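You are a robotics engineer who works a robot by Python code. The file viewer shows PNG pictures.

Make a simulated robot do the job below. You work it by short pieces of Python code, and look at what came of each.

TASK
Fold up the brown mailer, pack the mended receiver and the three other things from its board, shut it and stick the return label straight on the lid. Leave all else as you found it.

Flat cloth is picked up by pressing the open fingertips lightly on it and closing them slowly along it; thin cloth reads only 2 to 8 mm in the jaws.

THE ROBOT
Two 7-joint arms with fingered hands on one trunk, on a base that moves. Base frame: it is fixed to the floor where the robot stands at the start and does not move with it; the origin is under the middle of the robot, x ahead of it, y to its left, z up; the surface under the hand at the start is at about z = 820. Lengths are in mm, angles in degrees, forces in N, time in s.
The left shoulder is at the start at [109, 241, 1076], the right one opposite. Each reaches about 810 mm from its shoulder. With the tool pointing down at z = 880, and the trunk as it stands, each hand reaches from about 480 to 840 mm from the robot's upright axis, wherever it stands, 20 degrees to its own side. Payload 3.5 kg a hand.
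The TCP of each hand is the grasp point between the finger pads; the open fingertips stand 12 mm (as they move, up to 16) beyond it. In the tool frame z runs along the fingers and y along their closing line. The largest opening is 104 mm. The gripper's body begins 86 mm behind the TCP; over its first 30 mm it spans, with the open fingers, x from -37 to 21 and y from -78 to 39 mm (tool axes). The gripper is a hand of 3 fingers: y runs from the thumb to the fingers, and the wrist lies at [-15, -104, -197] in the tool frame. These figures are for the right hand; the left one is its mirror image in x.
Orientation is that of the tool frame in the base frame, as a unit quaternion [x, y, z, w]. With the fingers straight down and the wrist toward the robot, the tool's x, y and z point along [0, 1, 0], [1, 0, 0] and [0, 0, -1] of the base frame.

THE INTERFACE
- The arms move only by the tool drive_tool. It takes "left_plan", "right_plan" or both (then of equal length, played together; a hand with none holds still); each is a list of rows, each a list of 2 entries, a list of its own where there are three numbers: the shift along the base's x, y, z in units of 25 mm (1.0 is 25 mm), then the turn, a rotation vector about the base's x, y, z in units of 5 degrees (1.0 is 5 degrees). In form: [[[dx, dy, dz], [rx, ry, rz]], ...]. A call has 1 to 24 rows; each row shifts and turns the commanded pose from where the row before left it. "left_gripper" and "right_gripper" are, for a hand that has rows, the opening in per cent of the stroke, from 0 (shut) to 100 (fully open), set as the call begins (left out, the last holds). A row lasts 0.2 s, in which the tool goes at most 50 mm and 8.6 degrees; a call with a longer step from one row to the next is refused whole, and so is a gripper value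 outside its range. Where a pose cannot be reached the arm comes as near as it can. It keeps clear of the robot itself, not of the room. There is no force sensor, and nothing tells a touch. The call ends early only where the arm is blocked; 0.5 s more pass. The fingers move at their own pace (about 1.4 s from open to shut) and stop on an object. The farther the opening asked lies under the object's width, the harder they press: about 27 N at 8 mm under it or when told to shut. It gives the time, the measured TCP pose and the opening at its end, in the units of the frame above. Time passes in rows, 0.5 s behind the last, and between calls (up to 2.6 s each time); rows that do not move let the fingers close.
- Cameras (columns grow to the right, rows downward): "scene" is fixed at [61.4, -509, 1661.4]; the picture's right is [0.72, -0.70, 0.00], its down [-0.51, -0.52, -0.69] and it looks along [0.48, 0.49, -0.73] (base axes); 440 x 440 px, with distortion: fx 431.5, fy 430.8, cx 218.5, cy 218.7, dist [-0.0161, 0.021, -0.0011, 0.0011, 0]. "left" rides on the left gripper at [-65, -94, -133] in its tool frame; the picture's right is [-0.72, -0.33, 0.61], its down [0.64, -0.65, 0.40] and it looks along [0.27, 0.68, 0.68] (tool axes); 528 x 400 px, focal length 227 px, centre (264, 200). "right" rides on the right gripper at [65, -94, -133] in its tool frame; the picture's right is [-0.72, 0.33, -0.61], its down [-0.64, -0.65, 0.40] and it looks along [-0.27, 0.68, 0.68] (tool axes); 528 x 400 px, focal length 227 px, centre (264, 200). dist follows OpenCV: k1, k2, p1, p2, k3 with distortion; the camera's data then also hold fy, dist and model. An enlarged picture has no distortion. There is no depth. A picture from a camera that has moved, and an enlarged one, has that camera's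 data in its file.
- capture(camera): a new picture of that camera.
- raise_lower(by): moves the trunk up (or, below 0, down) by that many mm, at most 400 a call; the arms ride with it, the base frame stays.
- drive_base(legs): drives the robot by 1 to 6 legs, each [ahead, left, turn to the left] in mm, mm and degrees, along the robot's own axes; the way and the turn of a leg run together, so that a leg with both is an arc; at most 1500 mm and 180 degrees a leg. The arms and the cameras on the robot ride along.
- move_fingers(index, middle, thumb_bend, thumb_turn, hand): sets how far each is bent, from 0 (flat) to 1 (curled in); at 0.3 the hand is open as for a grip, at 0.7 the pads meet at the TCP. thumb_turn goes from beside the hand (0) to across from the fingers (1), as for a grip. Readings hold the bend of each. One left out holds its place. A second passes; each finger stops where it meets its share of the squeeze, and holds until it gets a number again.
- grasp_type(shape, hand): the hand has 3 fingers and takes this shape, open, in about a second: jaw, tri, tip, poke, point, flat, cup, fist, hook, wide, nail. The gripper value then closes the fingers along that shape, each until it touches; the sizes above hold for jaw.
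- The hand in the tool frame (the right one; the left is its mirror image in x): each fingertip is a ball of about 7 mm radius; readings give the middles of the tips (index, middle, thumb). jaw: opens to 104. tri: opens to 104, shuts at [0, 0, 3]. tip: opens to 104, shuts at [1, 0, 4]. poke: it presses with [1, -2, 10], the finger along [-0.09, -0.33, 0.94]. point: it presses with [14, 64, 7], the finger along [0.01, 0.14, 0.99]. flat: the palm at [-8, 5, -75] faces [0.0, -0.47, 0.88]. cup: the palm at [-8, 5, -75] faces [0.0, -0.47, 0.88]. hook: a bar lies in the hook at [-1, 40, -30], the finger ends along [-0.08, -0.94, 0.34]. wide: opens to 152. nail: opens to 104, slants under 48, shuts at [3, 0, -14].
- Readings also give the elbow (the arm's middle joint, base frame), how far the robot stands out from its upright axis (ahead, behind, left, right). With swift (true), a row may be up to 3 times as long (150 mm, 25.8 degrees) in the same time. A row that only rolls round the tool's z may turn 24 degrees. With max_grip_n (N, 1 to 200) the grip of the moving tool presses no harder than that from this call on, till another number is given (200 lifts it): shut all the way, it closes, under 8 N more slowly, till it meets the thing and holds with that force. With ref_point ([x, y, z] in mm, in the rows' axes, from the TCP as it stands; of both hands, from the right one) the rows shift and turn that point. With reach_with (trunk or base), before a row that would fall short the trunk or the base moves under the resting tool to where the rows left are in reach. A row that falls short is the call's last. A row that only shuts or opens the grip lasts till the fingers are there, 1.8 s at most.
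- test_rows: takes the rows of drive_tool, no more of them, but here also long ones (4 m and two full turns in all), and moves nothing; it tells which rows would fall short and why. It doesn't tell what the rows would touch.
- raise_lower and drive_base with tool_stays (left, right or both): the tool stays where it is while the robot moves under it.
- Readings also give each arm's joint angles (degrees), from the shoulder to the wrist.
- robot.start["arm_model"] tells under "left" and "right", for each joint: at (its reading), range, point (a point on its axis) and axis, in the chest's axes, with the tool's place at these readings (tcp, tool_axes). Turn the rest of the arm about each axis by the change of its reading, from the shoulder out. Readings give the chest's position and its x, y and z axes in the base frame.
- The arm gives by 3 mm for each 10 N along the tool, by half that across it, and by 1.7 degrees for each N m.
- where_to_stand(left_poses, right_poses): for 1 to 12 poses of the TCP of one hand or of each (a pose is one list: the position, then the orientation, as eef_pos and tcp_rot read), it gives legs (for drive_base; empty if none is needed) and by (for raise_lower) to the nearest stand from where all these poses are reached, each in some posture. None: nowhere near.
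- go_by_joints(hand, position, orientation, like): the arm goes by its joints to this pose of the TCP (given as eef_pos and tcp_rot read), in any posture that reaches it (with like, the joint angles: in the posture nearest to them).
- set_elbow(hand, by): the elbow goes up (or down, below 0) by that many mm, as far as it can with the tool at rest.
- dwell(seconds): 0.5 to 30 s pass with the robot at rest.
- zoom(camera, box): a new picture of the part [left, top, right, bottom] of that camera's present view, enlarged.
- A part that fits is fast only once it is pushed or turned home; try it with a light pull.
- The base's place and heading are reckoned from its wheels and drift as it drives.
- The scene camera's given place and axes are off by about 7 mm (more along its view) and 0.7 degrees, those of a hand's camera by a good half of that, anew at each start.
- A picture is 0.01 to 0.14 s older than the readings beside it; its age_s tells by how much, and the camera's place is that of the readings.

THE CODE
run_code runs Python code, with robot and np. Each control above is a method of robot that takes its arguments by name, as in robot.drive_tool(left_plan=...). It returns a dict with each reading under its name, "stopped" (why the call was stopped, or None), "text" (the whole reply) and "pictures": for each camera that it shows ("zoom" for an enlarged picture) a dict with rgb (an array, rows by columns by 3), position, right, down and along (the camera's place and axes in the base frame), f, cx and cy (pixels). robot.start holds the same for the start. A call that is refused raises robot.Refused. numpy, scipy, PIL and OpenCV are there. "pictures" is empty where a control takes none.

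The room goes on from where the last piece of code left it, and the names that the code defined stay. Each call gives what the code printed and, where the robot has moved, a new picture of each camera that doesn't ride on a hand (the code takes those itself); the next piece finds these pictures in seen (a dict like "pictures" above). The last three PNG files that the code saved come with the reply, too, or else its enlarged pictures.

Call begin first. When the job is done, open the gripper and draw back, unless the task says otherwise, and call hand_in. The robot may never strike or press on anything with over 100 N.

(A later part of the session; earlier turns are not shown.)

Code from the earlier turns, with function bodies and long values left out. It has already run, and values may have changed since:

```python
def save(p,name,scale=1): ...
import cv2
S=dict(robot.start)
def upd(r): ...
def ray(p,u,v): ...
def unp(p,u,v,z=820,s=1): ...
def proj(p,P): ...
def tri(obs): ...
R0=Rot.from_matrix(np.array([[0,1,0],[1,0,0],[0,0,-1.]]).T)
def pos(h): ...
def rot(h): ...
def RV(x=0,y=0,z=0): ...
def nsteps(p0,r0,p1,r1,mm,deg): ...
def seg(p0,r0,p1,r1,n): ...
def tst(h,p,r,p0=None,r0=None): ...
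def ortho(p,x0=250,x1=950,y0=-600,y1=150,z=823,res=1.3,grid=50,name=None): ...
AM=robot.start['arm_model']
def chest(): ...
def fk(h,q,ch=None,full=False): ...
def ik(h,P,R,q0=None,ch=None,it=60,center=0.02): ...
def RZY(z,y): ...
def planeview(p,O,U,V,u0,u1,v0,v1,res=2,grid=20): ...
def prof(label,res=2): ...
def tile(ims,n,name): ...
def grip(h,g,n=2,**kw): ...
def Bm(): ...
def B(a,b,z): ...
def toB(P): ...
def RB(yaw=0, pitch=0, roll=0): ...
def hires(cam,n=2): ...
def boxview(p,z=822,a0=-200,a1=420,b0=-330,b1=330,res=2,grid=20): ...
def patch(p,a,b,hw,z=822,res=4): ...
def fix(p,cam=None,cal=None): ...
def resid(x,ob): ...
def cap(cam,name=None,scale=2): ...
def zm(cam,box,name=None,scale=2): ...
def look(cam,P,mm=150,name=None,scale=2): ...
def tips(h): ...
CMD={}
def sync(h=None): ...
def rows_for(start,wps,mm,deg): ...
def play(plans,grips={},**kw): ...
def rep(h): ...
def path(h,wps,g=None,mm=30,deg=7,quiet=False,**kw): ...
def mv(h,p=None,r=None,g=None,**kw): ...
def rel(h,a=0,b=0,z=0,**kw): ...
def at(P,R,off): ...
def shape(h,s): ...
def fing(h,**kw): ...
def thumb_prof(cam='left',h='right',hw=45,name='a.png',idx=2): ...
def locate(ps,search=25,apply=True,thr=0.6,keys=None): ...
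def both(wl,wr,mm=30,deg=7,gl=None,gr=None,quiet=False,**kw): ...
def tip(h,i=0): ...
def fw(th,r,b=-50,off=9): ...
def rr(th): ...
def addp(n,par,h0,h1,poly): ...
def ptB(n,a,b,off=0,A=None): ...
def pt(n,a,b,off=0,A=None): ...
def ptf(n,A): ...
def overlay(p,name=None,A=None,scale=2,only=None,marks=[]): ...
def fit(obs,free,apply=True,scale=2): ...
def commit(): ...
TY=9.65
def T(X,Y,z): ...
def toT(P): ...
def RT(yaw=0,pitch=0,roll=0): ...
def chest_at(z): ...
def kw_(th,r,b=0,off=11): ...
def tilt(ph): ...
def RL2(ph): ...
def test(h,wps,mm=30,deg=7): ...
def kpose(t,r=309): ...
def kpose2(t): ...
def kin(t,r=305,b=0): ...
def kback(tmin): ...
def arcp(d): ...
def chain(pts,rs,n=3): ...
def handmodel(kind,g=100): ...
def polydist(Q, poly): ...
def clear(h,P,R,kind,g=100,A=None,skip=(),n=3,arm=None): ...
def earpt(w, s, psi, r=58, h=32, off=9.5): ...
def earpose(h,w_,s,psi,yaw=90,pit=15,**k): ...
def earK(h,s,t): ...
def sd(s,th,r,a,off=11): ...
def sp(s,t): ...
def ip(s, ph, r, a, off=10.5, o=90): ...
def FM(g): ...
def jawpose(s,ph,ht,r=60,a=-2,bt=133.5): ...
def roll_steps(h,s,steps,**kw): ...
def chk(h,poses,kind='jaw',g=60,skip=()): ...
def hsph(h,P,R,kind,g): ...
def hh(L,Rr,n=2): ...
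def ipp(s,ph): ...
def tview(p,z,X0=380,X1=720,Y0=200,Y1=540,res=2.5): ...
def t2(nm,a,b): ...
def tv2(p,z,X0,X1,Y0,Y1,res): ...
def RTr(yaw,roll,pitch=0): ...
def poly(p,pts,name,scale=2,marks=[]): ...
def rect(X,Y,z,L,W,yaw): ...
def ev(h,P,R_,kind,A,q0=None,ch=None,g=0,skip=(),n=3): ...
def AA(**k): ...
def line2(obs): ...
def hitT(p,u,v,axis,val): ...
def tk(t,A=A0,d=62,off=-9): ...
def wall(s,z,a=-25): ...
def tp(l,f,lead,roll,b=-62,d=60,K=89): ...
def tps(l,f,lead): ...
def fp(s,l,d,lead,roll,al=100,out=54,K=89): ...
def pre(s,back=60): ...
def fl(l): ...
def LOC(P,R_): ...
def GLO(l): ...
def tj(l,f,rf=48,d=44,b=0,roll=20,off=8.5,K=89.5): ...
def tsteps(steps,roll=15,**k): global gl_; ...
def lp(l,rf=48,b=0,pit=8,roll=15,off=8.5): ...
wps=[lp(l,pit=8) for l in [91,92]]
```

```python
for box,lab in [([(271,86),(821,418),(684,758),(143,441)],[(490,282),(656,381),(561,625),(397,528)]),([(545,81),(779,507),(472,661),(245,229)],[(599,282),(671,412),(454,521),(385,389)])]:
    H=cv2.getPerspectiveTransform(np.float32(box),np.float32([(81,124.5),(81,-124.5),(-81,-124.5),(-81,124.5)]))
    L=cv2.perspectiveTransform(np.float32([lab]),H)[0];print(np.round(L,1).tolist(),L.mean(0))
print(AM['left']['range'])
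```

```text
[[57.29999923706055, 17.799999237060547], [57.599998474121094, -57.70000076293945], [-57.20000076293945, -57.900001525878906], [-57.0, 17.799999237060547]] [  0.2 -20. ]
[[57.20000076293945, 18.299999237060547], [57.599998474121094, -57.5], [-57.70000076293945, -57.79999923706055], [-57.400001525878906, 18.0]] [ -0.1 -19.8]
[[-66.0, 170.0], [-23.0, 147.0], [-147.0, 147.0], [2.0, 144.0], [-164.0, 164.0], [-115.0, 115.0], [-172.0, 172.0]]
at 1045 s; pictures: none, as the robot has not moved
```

```python
FL=RV(y=-90)*R0*RV(z=180)
print(FL.as_matrix().round(2))
m=AM['left'];print(m.keys())
p_,M_,pts_,axs_=fk('left',np.array(S['left_joint angles']),None,True);print('J7 axis in tool',M_.T@axs_[6],'shoulder T',toT(pts_[1]))
rng=np.random.default_rng(0)
def sols(h,P,R_,n=25,ch=None):
    m=AM[h];lo=np.array([r[0] for r in m['range']]);hi=np.array([r[1] for r in m['range']]);out=[]
    for k in range(n):
        q,e,er,mg,pts=ik(h,P,R_,rng.uniform(lo*.8+hi*.2,hi*.8+lo*.2),ch,it=80)
        if e<2 and er<1 and not any(np.abs(q-o[1]).max()<35 for o in out): out.append((mg,q,pts))
    out.sort(key=lambda o:-o[0]);return out
for dl in [0,-20,-40]:
    Pp=T(764,347,895.5);Rp=RV(z=TY+dl)*FL
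    Pq=B(-40,-20,950);Rq=Bm()*RV(y=22)*RV(z=dl)*FL
    for nm,P,R_ in [('pick',Pp,Rp),('place',Pq,Rq)]:
        for mg,q,pts in sols('left',P,R_,14)[:4]: print(dl,nm,'m %.0f'%mg,np.round(q).astype(int).tolist(),'elbT',np.round(toT(pts[3])).astype(int).tolist(),'wrT',np.round(toT(pts[5])).astype(int).tolist())
```

```text
[[-0. -0.  1.]
 [-1. -0. -0.]
 [ 0. -1. -0.]]
dict_keys(['at', 'range', 'point', 'axis', 'slides', 'tcp', 'tool_axes'])
J7 axis in tool [ 0.  -0.6 -0.8] shoulder T [  47.7  283.8 1243.3]
0 pick m 28 [69, 20, -86, 30, 47, -17, -140] elbT [313, 355, 1116] wrT [567, 332, 1000]
0 pick m 25 [78, 18, -122, 30, 56, -9, -115] elbT [325, 349, 1140] wrT [567, 332, 1000]
0 pick m 20 [62, 17, -55, 30, -144, 22, 23] elbT [304, 348, 1095] wrT [567, 332, 1000]
0 pick m 15 [75, -8, 109, 30, -39, -21, 108] elbT [327, 265, 1129] wrT [567, 332, 1000]
0 place m 24 [97, 1, -115, 108, -127, 78, 116] elbT [350, 261, 1237] wrT [296, 13, 1121]
0 place m 12 [61, 7, -82, 108, 26, -103, -94] elbT [299, 288, 1074] wrT [296, 12, 1121]
-20 place m 27 [89, 18, -109, 117, 40, -67, -84] elbT [341, 346, 1198] wrT [305, 81, 1118]
-20 place m 24 [90, 17, -110, 117, -140, 66, 98] elbT [342, 344, 1205] wrT [305, 81, 1118]
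-20 place m 0 [7, -23, -28, 117, 164, 95, 0] elbT [77, 153, 972] wrT [304, 79, 1118]
-40 place m 26 [75, 32, -96, 118, 44, -52, -117] elbT [303, 417, 1147] wrT [335, 141, 1107]
-40 place m 26 [63, 32, -82, 118, -137, 60, 53] elbT [280, 416, 1100] wrT [335, 142, 1107]
-40 place m 4 [10, -19, -16, 118, 9, -99, 163] elbT [97, 178, 964] wrT [335, 141, 1107]
at 1045 s; pictures: none, as the robot has not moved
```

```python
wps=[(B(-40,-60,1040),RB(20,5,10)),(B(0,-130,1050),RB(50,0,0))]
test('right',wps)
chk('right',[('a',wps[0]),('b',wps[1]),('press',(B(45,-20,922),RB(50,0,0))),('press2',(B(-45,-20,920),RB(50,0,0)))])
path('right',wps,None)
shape('right','poke')
Pl,Rl=CMD['left'];w=[(Pl+Bm().apply([40,40,90]),Rl)];test('left',w)
path('left',w,None)
pr=cap('right','r.png');overlay(pr,'ro.png',AA(lid=92,tuck=90),only=['lid','F','K','oL','oR'])
```

```text
every row is in reach
a e 0 0 m 18 [74, 39, -70, 126, 45, -78, 67] elb [309, -522, 1158]
b e 0 0 m 33 [81, 47, -71, 111, 75, -65, 14] elb [297, -560, 1197]
press e 0 0 m 47 [71, 24, -78, 87, 59, -54, 15] elb [323, -447, 1129]
press2 e 0 0 m 34 [65, 30, -79, 110, 46, -61, 31] elb [305, -483, 1110]
right B [   2.4 -129.7 1049.9] err [ 2.4  0.3 -0.1] rot 0.3 w 87.0 J [77, 46, -65, 110, 74, -68, 12] elb [296, -552, 1180]
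every row is in reach
left B [ -54.5  231.4 1052.9] err [-0.8 -0.5  1.1] rot 0.5 w 26.8 J [11, 61, -46, 144, 145, 73, 3] elb [-30, 339, 1082]
at 1050 s; pictures: scene, r.png, ro.png
```

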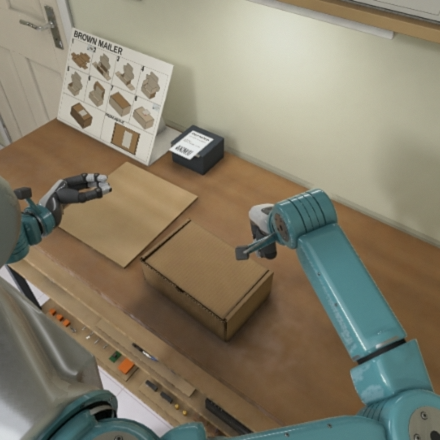

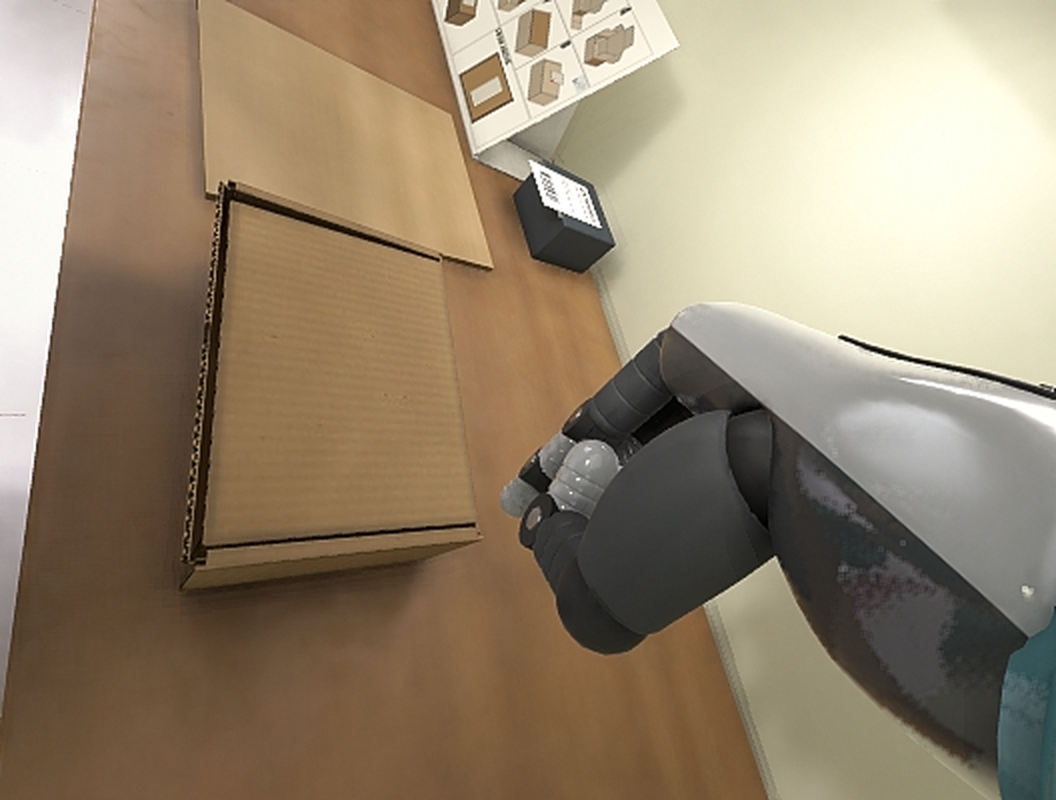

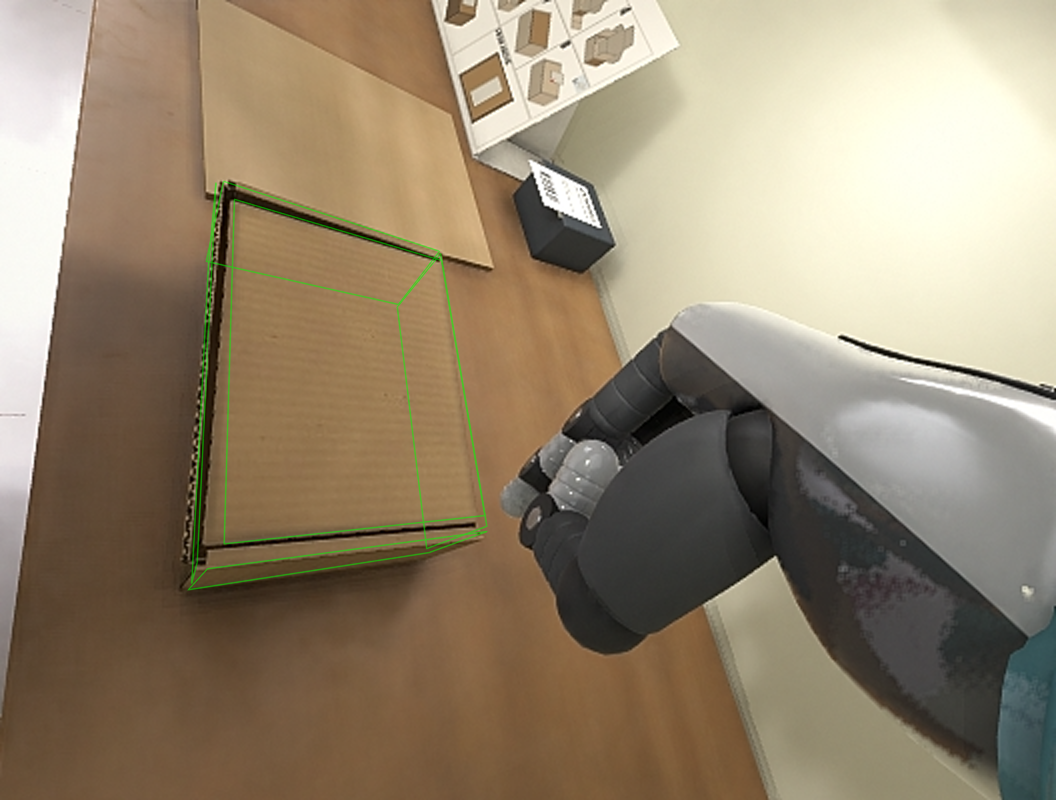

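```python
Pl,Rl=CMD['left'];print(toT(Pl),Rl.as_matrix().round(2))
w=[(T(560,300,1070),Rl)];test('left',w);path('left',w,None)
Pt=T(600,320,1060);Rt=RV(z=TY-10)*FL
for mg,q,pts in sols('left',Pt,Rt,14)[:4]: print('m %.0f'%mg,np.round(q).astype(int).tolist(),'elbT',np.round(toT(pts[3])).astype(int).tolist(),'wrT',np.round(toT(pts[5])).astype(int).tolist())
q,e,er,mg,pts=ik('left',Pt,Rt,[85,20,-105,100,45,-50,-100]);print(q,e,mg)
# joint-space sweep
q0=np.array(S['left_joint angles'])
for s in np.linspace(0,1,9):
    p_,M_,pts_,_=fk('left',q0+(q-q0)*s,None,True);print(np.round(toT(p_)),np.round(toT(pts_[5])),np.round(toT(pts_[3])))
```

```text
[ 435.6  274.7 1051.8] [[-0.1  0.3  0.9]
 [-0.2  0.9 -0.4]
 [-1.  -0.2 -0.1]]
every row is in reach
left B [  69.7  262.8 1071.2] err [-0.   1.4  1.2] rot 0.4 w 26.8 J [30, 55, -44, 123, 163, 59, -4] elb [32, 328, 1080]
m 31 [81, 63, -88, 113, 34, -48, -118] elbT [209, 537, 1204] wrT [403, 339, 1164]
m 19 [68, 62, -71, 113, -145, 52, 55] elbT [202, 534, 1174] wrT [403, 339, 1164]
m 13 [31, 34, -15, 113, -151, 73, 18] elbT [183, 445, 1027] wrT [403, 339, 1164]
m 10 [-49, 137, 25, 113, 14, -31, -64] elbT [251, 479, 1353] wrT [403, 339, 1164]
[  89.9   62.6  -98.5  112.9   33.7  -45.5 -113.2] 2.604892696897332e-13 31.065525032889298
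[ 560.  300. 1071.] [ 338.  313. 1094.] [ 148.  518. 1082.]
[ 560.  240. 1123.] [ 348.  308. 1102.] [ 165.  520. 1096.]
[ 542.  183. 1144.] [ 357.  305. 1109.] [ 180.  522. 1112.]
[ 520.  144. 1133.] [ 366.  305. 1117.] [ 192.  524. 1129.]
[ 509.  130. 1101.] [ 375.  307. 1125.] [ 201.  526. 1148.]
[ 515.  146. 1063.] [ 383.  311. 1134.] [ 208.  528. 1167.]
[ 537.  188. 1036.] [ 390.  318. 1144.] [ 213.  531. 1186.]
[ 569.  250. 1033.] [ 397.  328. 1154.] [ 214.  533. 1205.]
[ 600.  320. 1060.] [ 403.  339. 1164.] [ 213.  536. 1223.]
at 1052 s; pictures: scene
```

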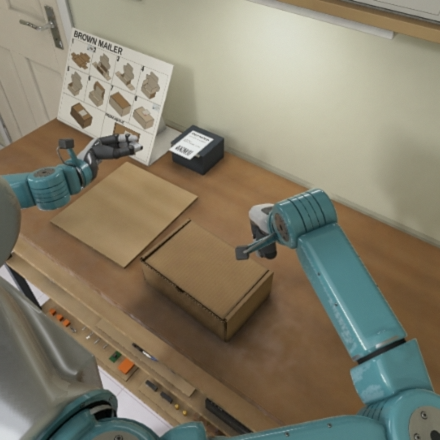

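```python
r=upd(robot.go_by_joints(hand='left',position=Pt.tolist(),orientation=Rt.as_quat().tolist(),like=[85,62,-94,113,34,-46,-115]));print(r['stopped']);sync();rep('left')
r=upd(robot.raise_lower(by=-70,tool_stays='both'));print(r['stopped']);sync();rep('left');rep('right');print(S['chest position'])
pl1=cap('left','l.png');pr=cap('right','r.png')
```

```text
None
left B [ 110.   282.4 1061.1] err [0. 0. 0.] rot 0.0 w 26.8 J [83, 63, -90, 113, 35, -48, -118] elb [91, 357, 1205]
None
left B [ 108.3  282.2 1060.3] err [0. 0. 0.] rot 0.0 w 26.8 J [95, 67, -88, 120, 46, -55, -122] elb [96, 366, 1165]
right B [   1.7 -128.9 1050.4] err [0. 0. 0.] rot 0.0 w 0.0 J [87, 46, -61, 113, 80, -77, 16] elb [321, -552, 1140]
[10.4, -157.1, 1176.9]
at 1057 s; pictures: scene, l.png, r.png
```

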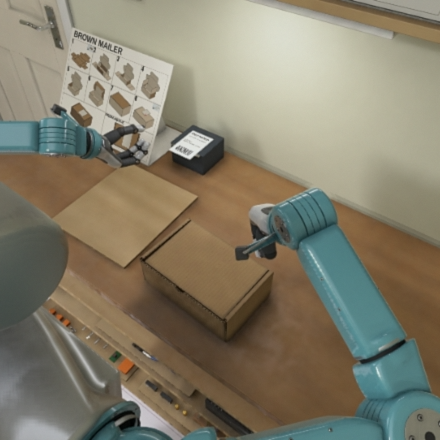

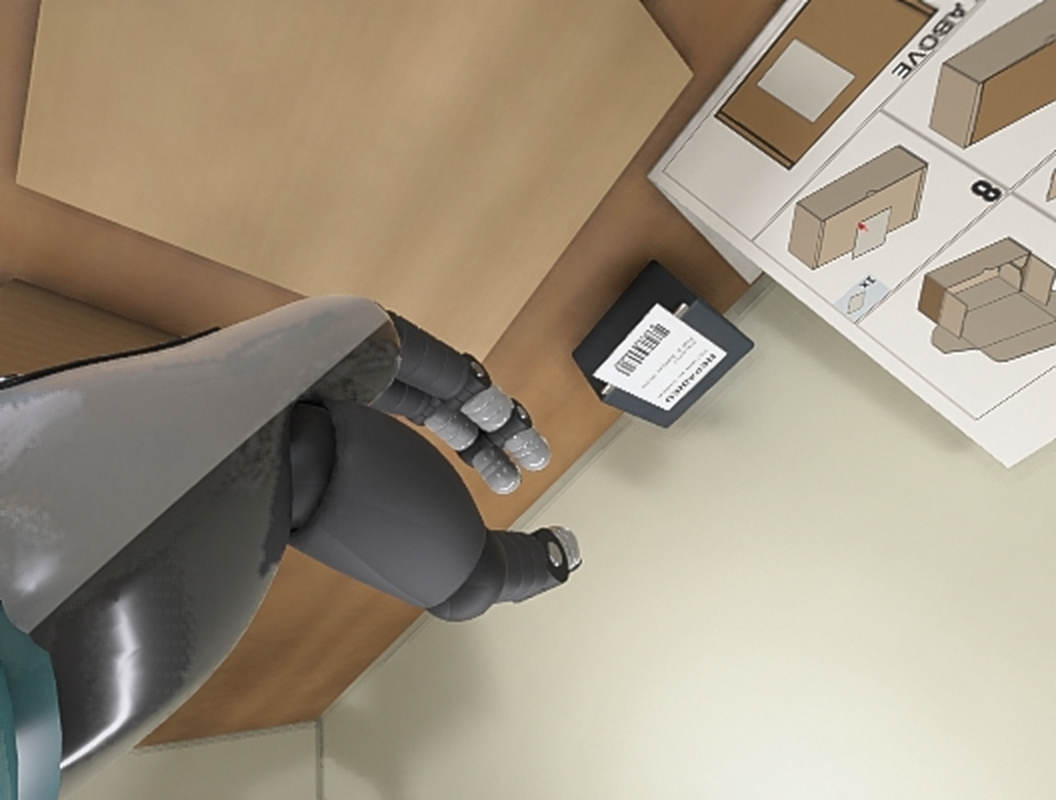

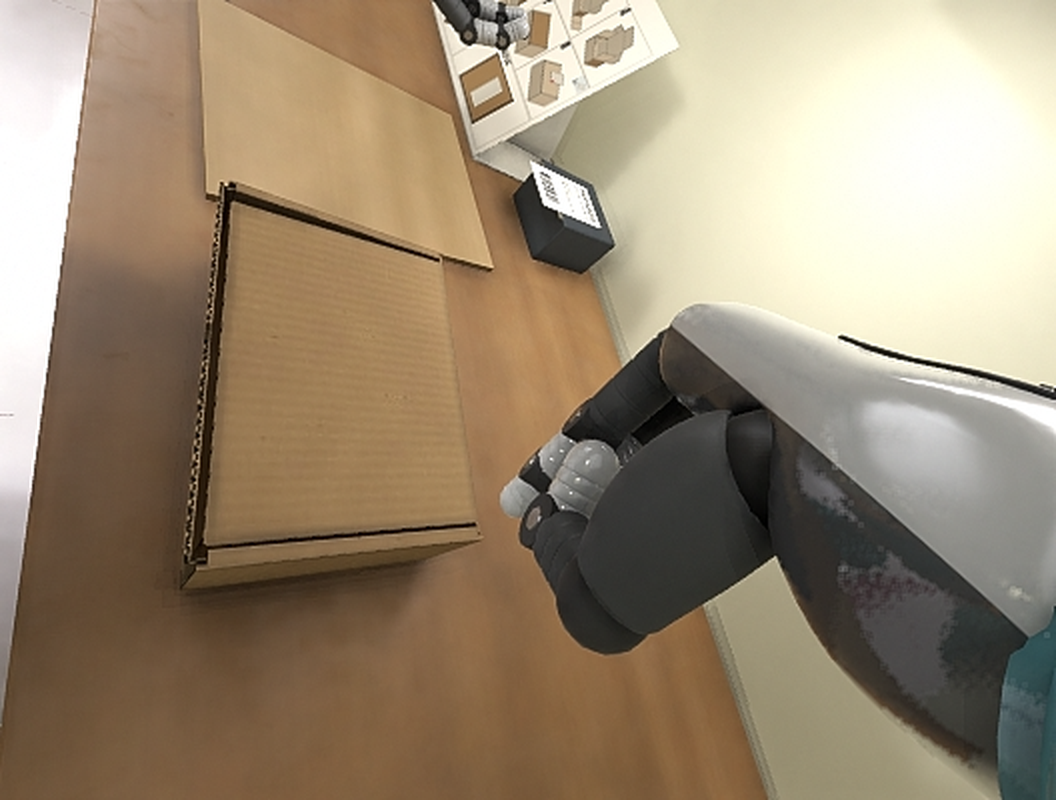

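```python
LC=T(806,347,895)
z1=look('left',LC,110,'z1.png')
mv('left',T(690,340,925),RV(z=TY-10)*FL,g=40,mm=25)
z2=look('left',LC,90,'z2.png')
z3=look('right',LC,110,'z3.png')
```

```text
left B [198.2 307.6 924. ] err [-0.   1.7 -1. ] rot 0.2 w 42.2 J [81, 52, -91, 88, 35, -33, -123] elb [152, 336, 1109]
at 1059 s; pictures: scene, z1.png, z2.png, z3.png
```

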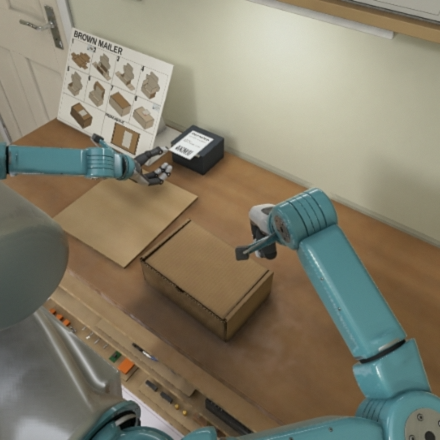

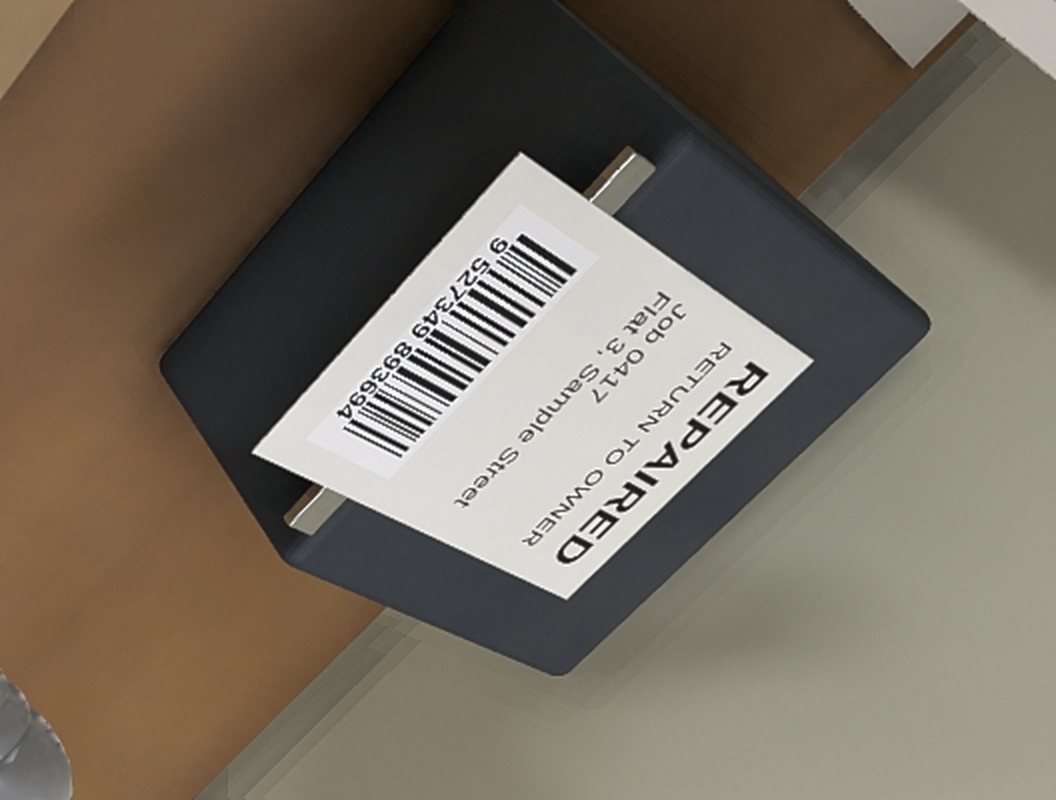

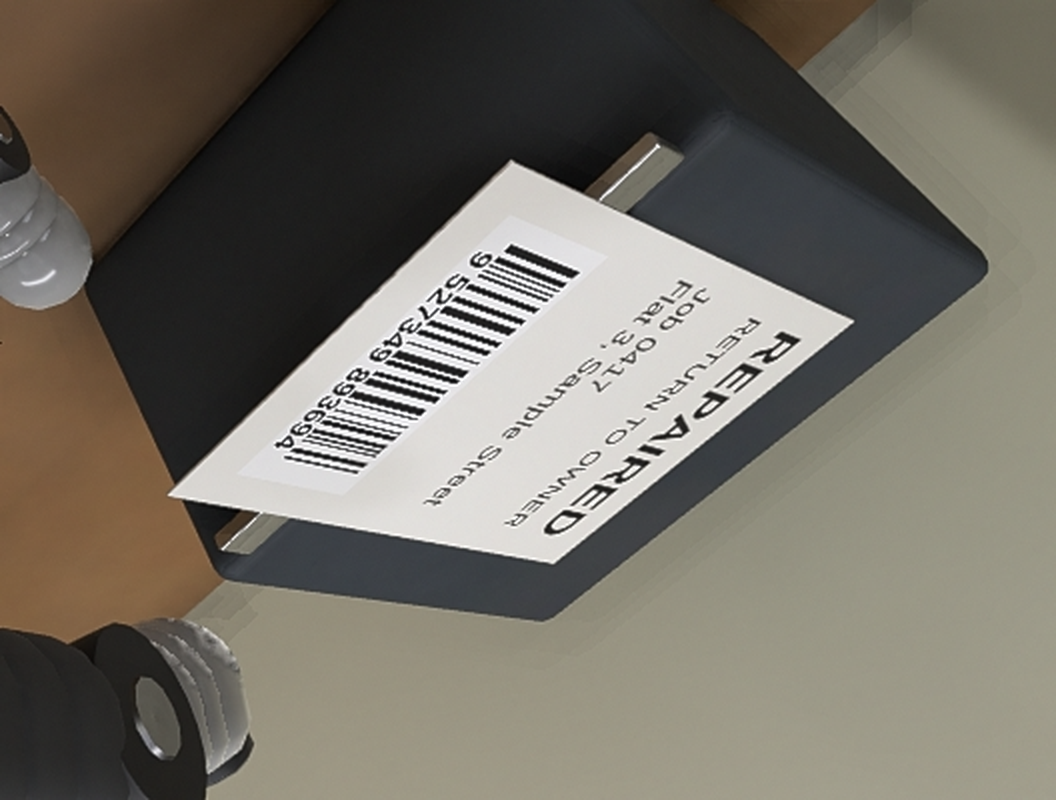

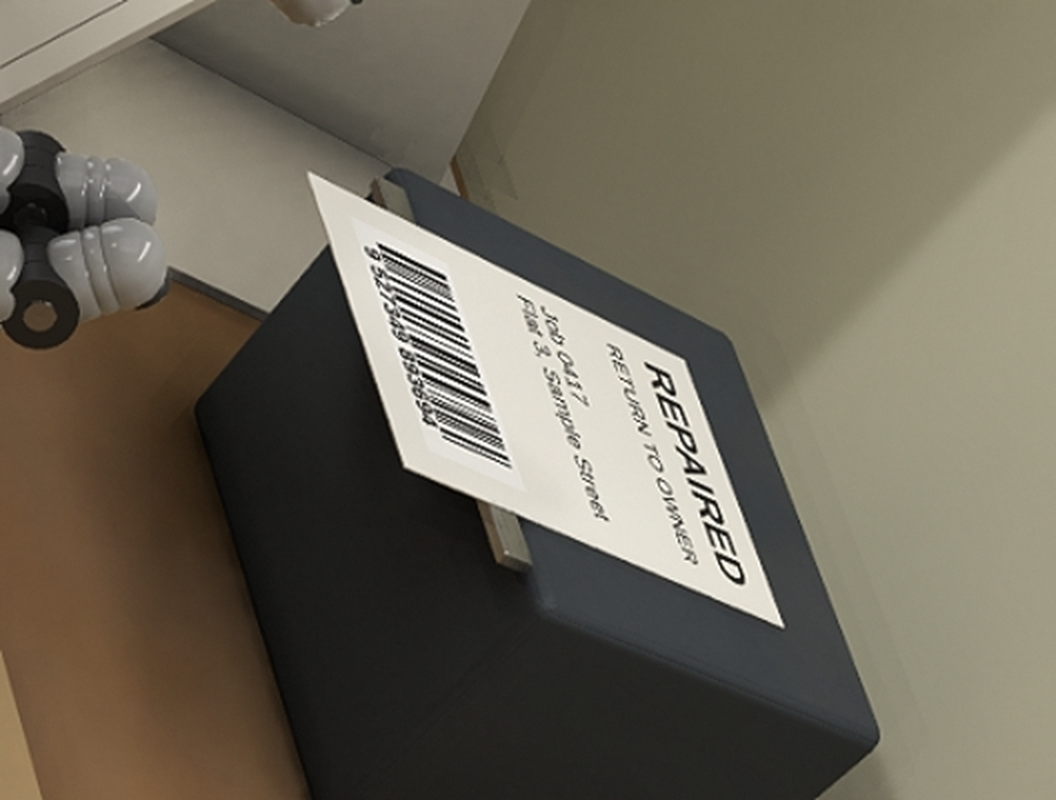

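```python
obs={'FL':[(520,152),(512,160),(308,171)],'FR':[(251,452),(168,495),(405,468)],'BR':[(567,600),(555,564),(784,628)],'BL':[(813,360),(854,321),(684,357)],
'barL':[(630,147),(654,134),(373,179)],'barR':[(285,519),(218,543),(503,556)]}
LAB={}
for k,v in obs.items():
    X,r=tri([(p,*uv,2) for p,uv in zip([z1,z2,z3],v)]);X2,r2=tri([(p,*uv,2) for p,uv in zip([z1,z2],v)]);LAB[k]=X
    print(k,np.round(toT(X),1),r,'| left only',np.round(toT(X2),1),r2)
print('len',np.linalg.norm(LAB['FL']-LAB['BL']),np.linalg.norm(LAB['FR']-LAB['BR']),'wid',np.linalg.norm(LAB['FL']-LAB['FR']),np.linalg.norm(LAB['BL']-LAB['BR']))
d=toT(LAB['BL'])+toT(LAB['BR'])-toT(LAB['FL'])-toT(LAB['FR']);print('yaw',np.degrees(np.arctan2(d[1],d[0])))
d=toT(LAB['BL'])-toT(LAB['BR'])+toT(LAB['FL'])-toT(LAB['FR']);print('yaw',np.degrees(np.arctan2(-d[0],d[1])))
print(S['left_fingertips'],[np.round(toT(t),1) for t in tips('left')])
```

```text
FL [753.8 384.6 894.4] [1.0, 1.5, 2.0] | left only [752.  384.8 894.5] [0.8, 0.8]
FR [755.1 307.8 894.7] [1.3, 1.5, 1.8] | left only [751.  309.8 896.8] [0.8, 0.8]
BR [869.8 310.2 895.4] [1.1, 1.1, 1.2] | left only [866.1 311.4 896.7] [0.8, 0.8]
BL [868.  386.9 895.2] [1.0, 1.1, 1.5] | left only [865.9 387.1 895.4] [0.7, 0.7]
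barL [777.8 397.2 892. ] [0.9, 1.4, 1.9] | left only [777.2 397.2 891.3] [0.7, 0.7]
barR [779.2 296.8 893. ] [1.5, 1.5, 2.1] | left only [774.5 299.1 895.2] [0.7, 0.7]
len 114.23574017221169 114.7184678827434 wid 76.77422033730554 76.66732002495367
yaw 1.1776495300939942
yaw 1.1634246961062775
[[-6.0, 28.2, 4.0], [11.2, 28.5, 3.7], [0.0, -29.3, 3.0]] [array([694.9, 346.9, 895.8]), array([691.7, 330. , 895.5]), array([693.1, 341.1, 953.3])]
at 1059 s; pictures: none, as the robot has not moved
```

```python
DL=-15
Rp=RV(z=TY+1.2+DL)*FL
Lc=(LAB['FL']+LAB['FR'])/2; ux=RV(z=TY+1.2).apply([1,0,0]);uy=RV(z=TY+1.2).apply([0,1,0])
Lc[2]=895.0
Pp=Lc+ux*10.5-Rp.apply([1,-0.5,3.5])
print(toT(Pp))
Rq=Bm()*RV(y=22)*RV(z=DL)*FL
chk('left',[('pre',(Pp-30*ux,Rp)),('pick',(Pp,Rp)),('up',(Pp-60*ux+[0,0,80],Rp)),('mid',(T(560,200,1010),Rp)),('over',(B(-45,-20,1000),Rq)),('place',(B(-45,-20,950),Rq)),('back',(B(-100,-20,960),Rq))])
mv('left',Pp-30*ux,Rp,g=25,mm=12)
print([np.round(toT(t),1) for t in tips('left')])
look('left',Lc,70,'z1.png');look('right',Lc,70,'z2.png');look('scene',Lc,90,'z3.png')
```

```text
[761.8 348.2 894.5]
pre e 0 0 m 41 [87, 44, -106, 69, 49, -16, -131] elb [191, 306, 1119]
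pick e 0 0 m 25 [94, 35, -122, 57, 73, -7, -143] elb [225, 275, 1136]
up e 0 0 m 40 [97, 54, -105, 87, 51, -27, -132] elb [156, 339, 1159]
mid e 0 0 m 16 [90, 51, -93, 128, 28, -67, -103] elb [165, 330, 1139]
over e 0 0 m 18 [101, 16, -93, 126, 58, -85, -82] elb [278, 184, 1185]
place e 0 0 m 19 [97, 15, -100, 125, 50, -81, -79] elb [279, 182, 1160]
back e 0 0 m 10 [102, 11, -102, 134, 52, -86, -66] elb [286, 159, 1185]
left B [240.  314.7 893.4] err [ 0.3 -0.3 -1.1] rot 0.2 w 24.2 J [84, 44, -100, 69, 52, -18, -138] elb [187, 306, 1107]
[array([737.7, 351.7, 874.7]), array([733.3, 336. , 873.4]), array([734.8, 346.6, 910.2])]
at 1060 s; pictures: scene, z1.png, z2.png, z3.png
```

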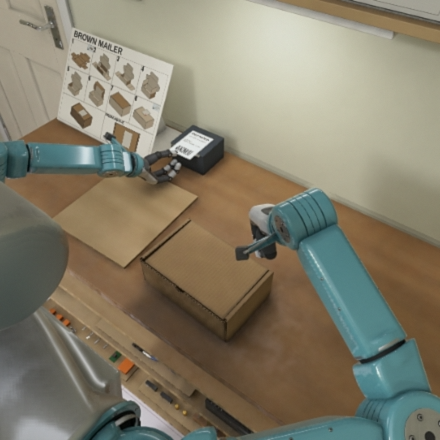

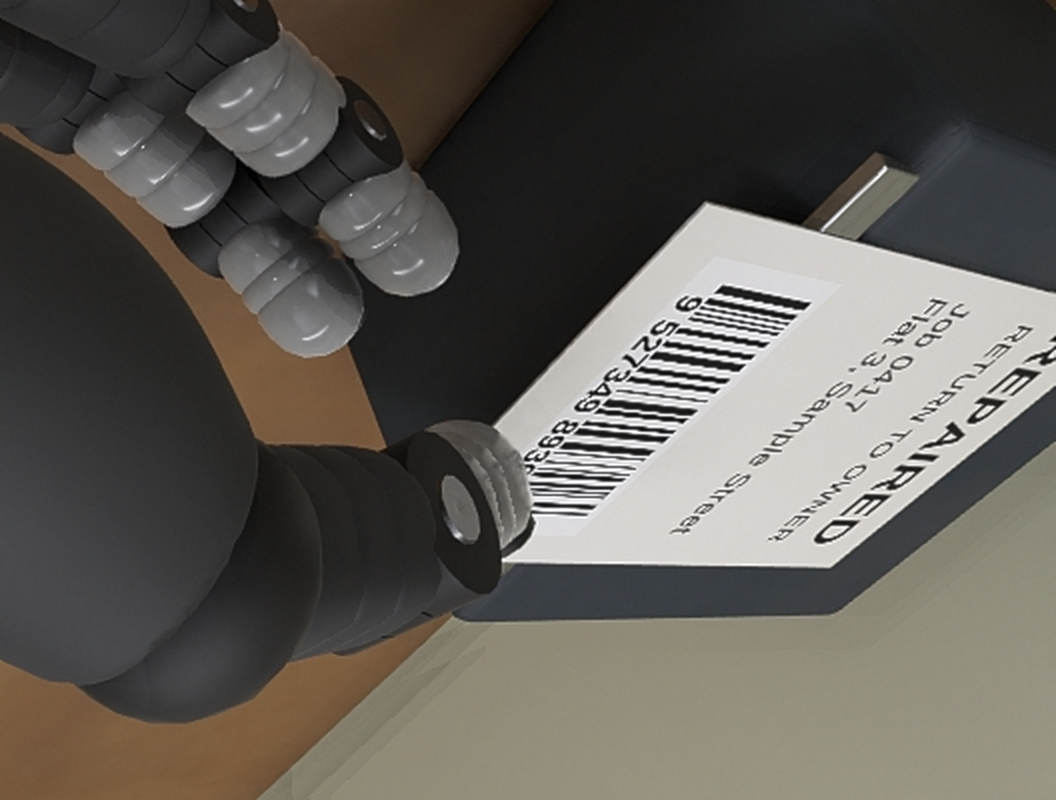

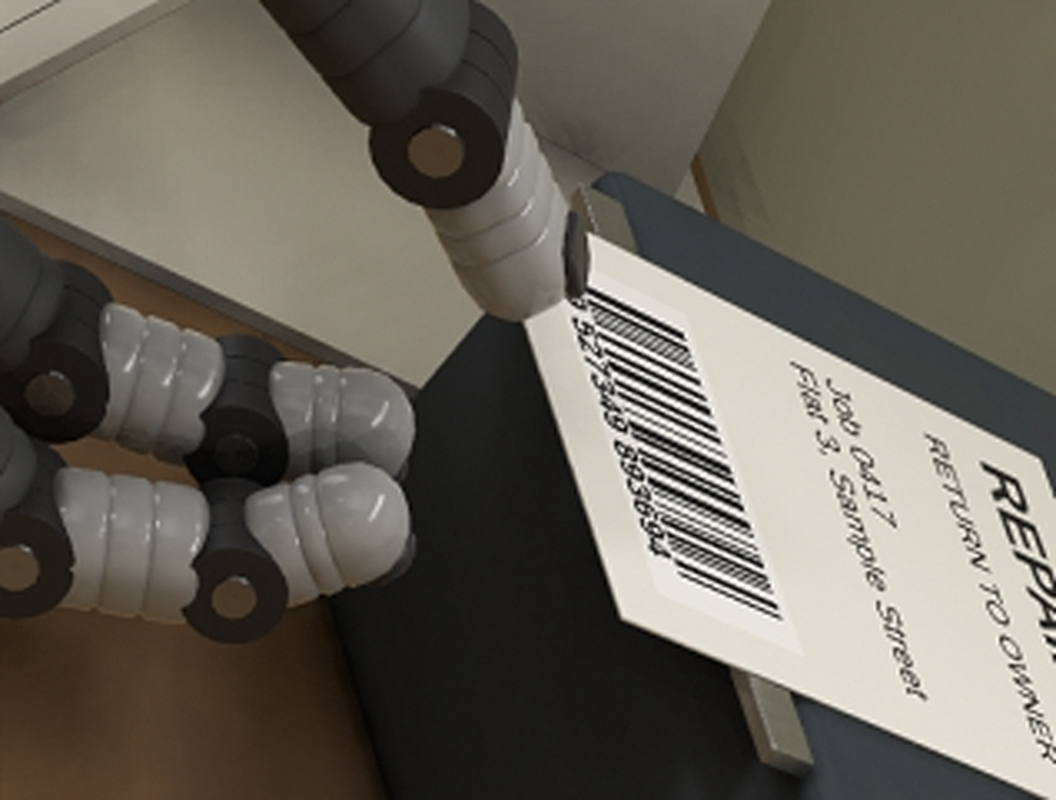

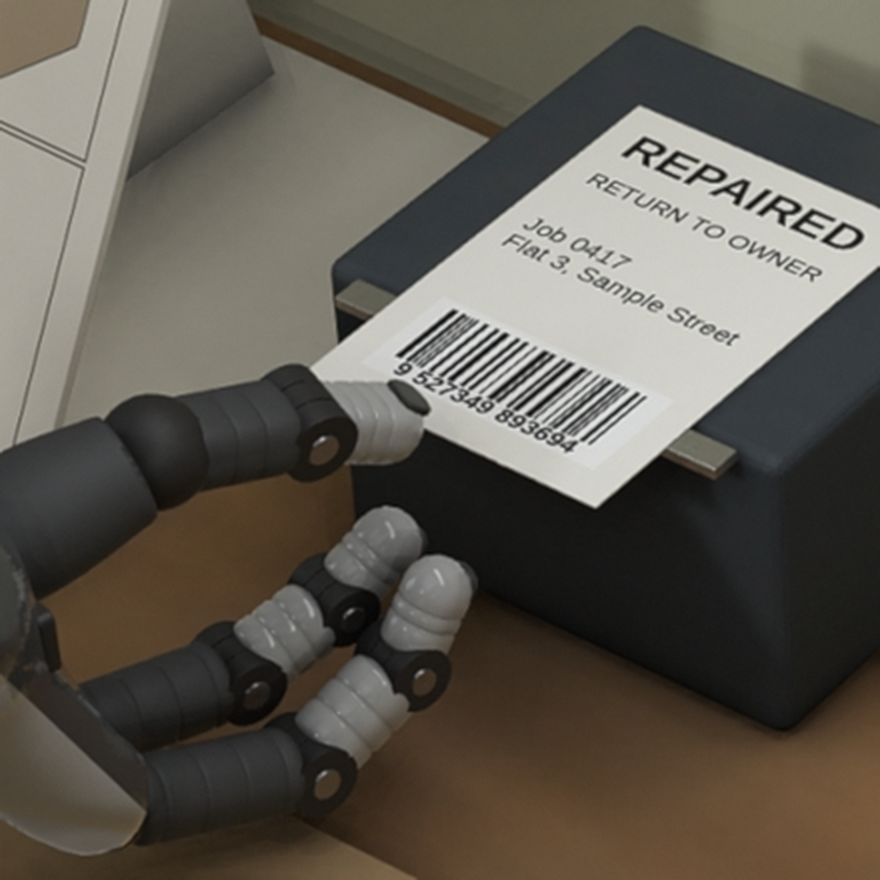

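```python
Pp2=Pp-2*ux+[0,0,1.5]
mv('left',Pp2,Rp,mm=7)
print([np.round(toT(t),1) for t in tips('left')])
look('left',Lc,70,'z1.png');look('right',Lc,70,'z2.png');look('scene',Lc,90,'z3.png')
```

```text
left B [267.9 318.  894.5] err [ 0.2  1.5 -1.5] rot 0.2 w 24.8 J [88, 37, -108, 57, 73, -13, -153] elb [215, 283, 1116]
[array([765.4, 354.3, 874. ]), array([761.3, 338.4, 874.5]), array([762.8, 349. , 914.9])]
at 1062 s; pictures: scene, z1.png, z2.png, z3.png
```

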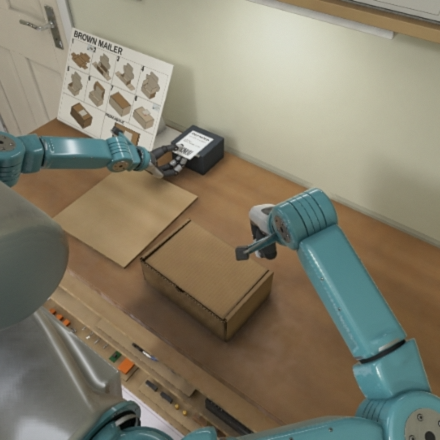

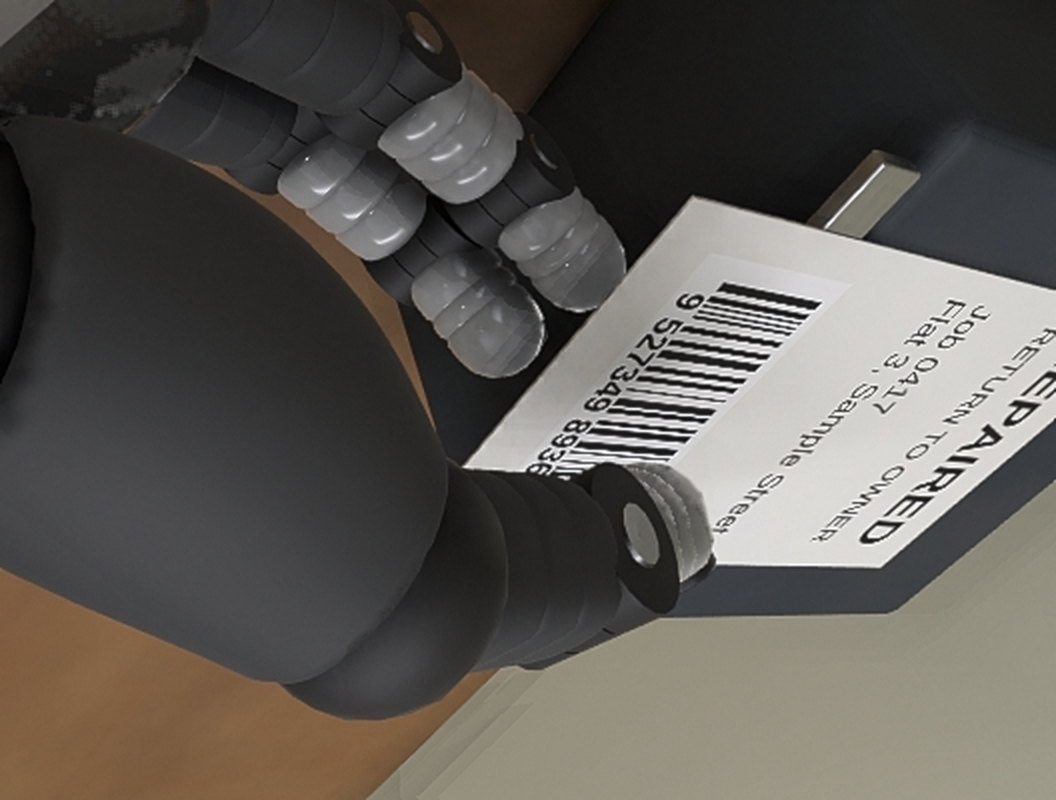

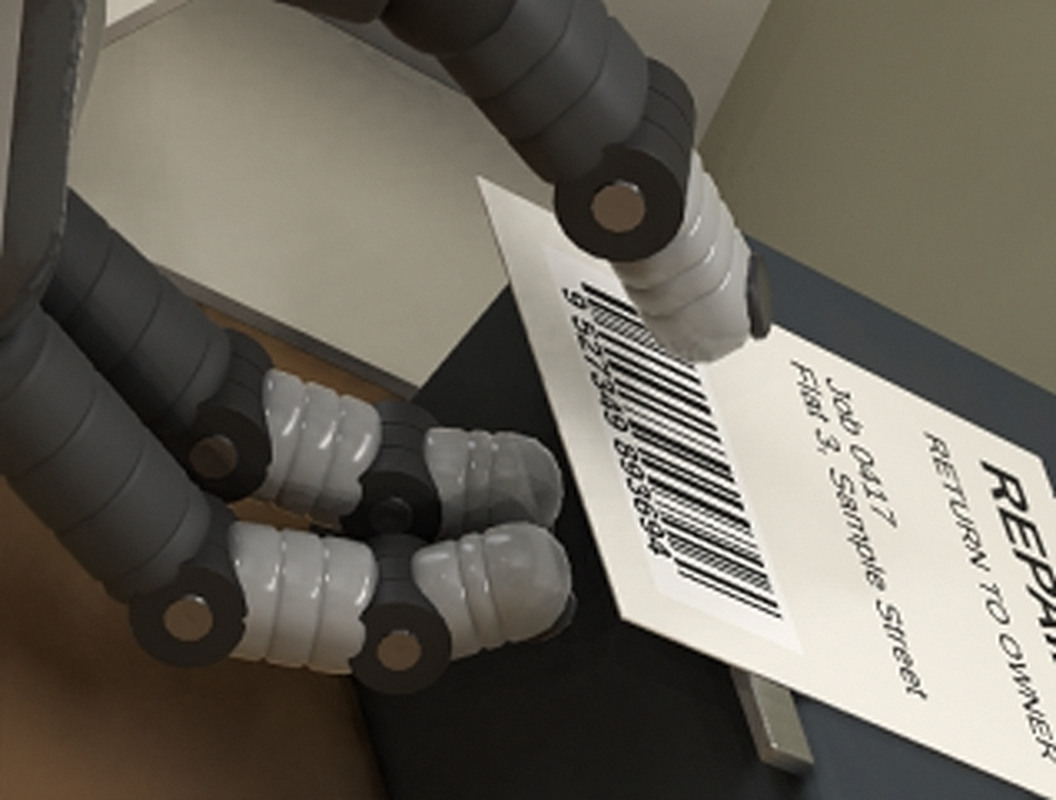

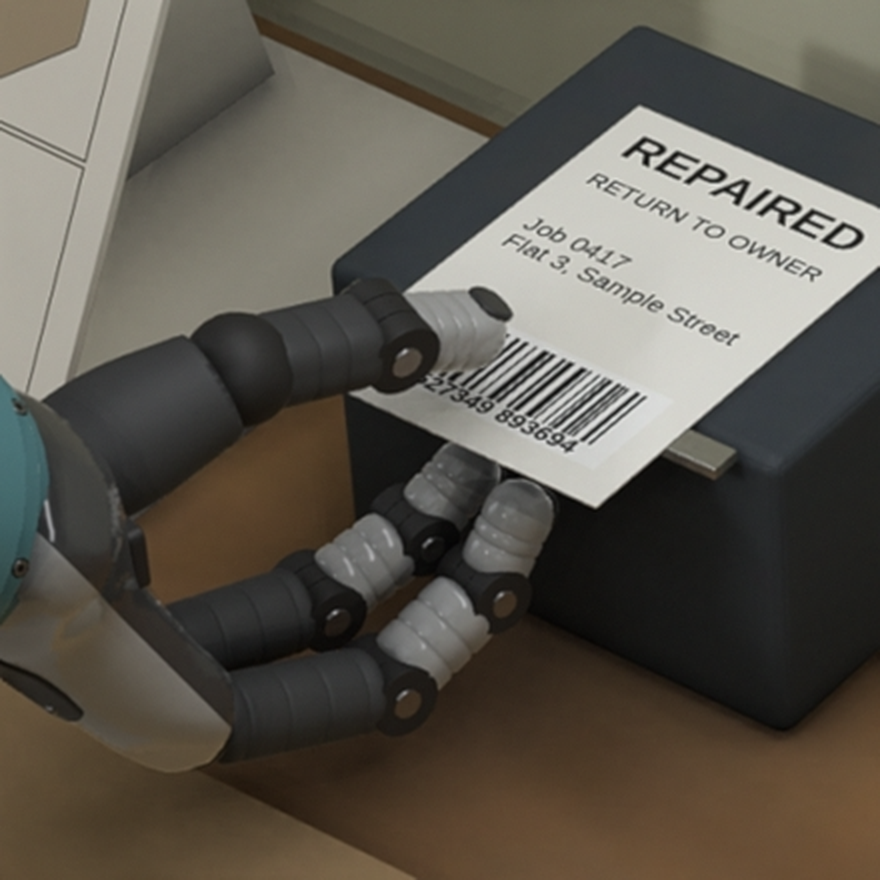

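```python
grip('left',8,n=3,max_grip_n=12)
print(S['left_grip_width'],[np.round(toT(t),1) for t in tips('left')])
za=look('left',Lc,60,'z1.png');zb=look('right',Lc,60,'z2.png');look('scene',Lc,80,'z3.png')
```

```text
8.5 [array([765.6, 354.6, 882.8]), array([760.7, 338.3, 883.6]), array([762.6, 348.7, 906.3])]
at 1063 s; pictures: scene, z1.png, z2.png, z3.png
```

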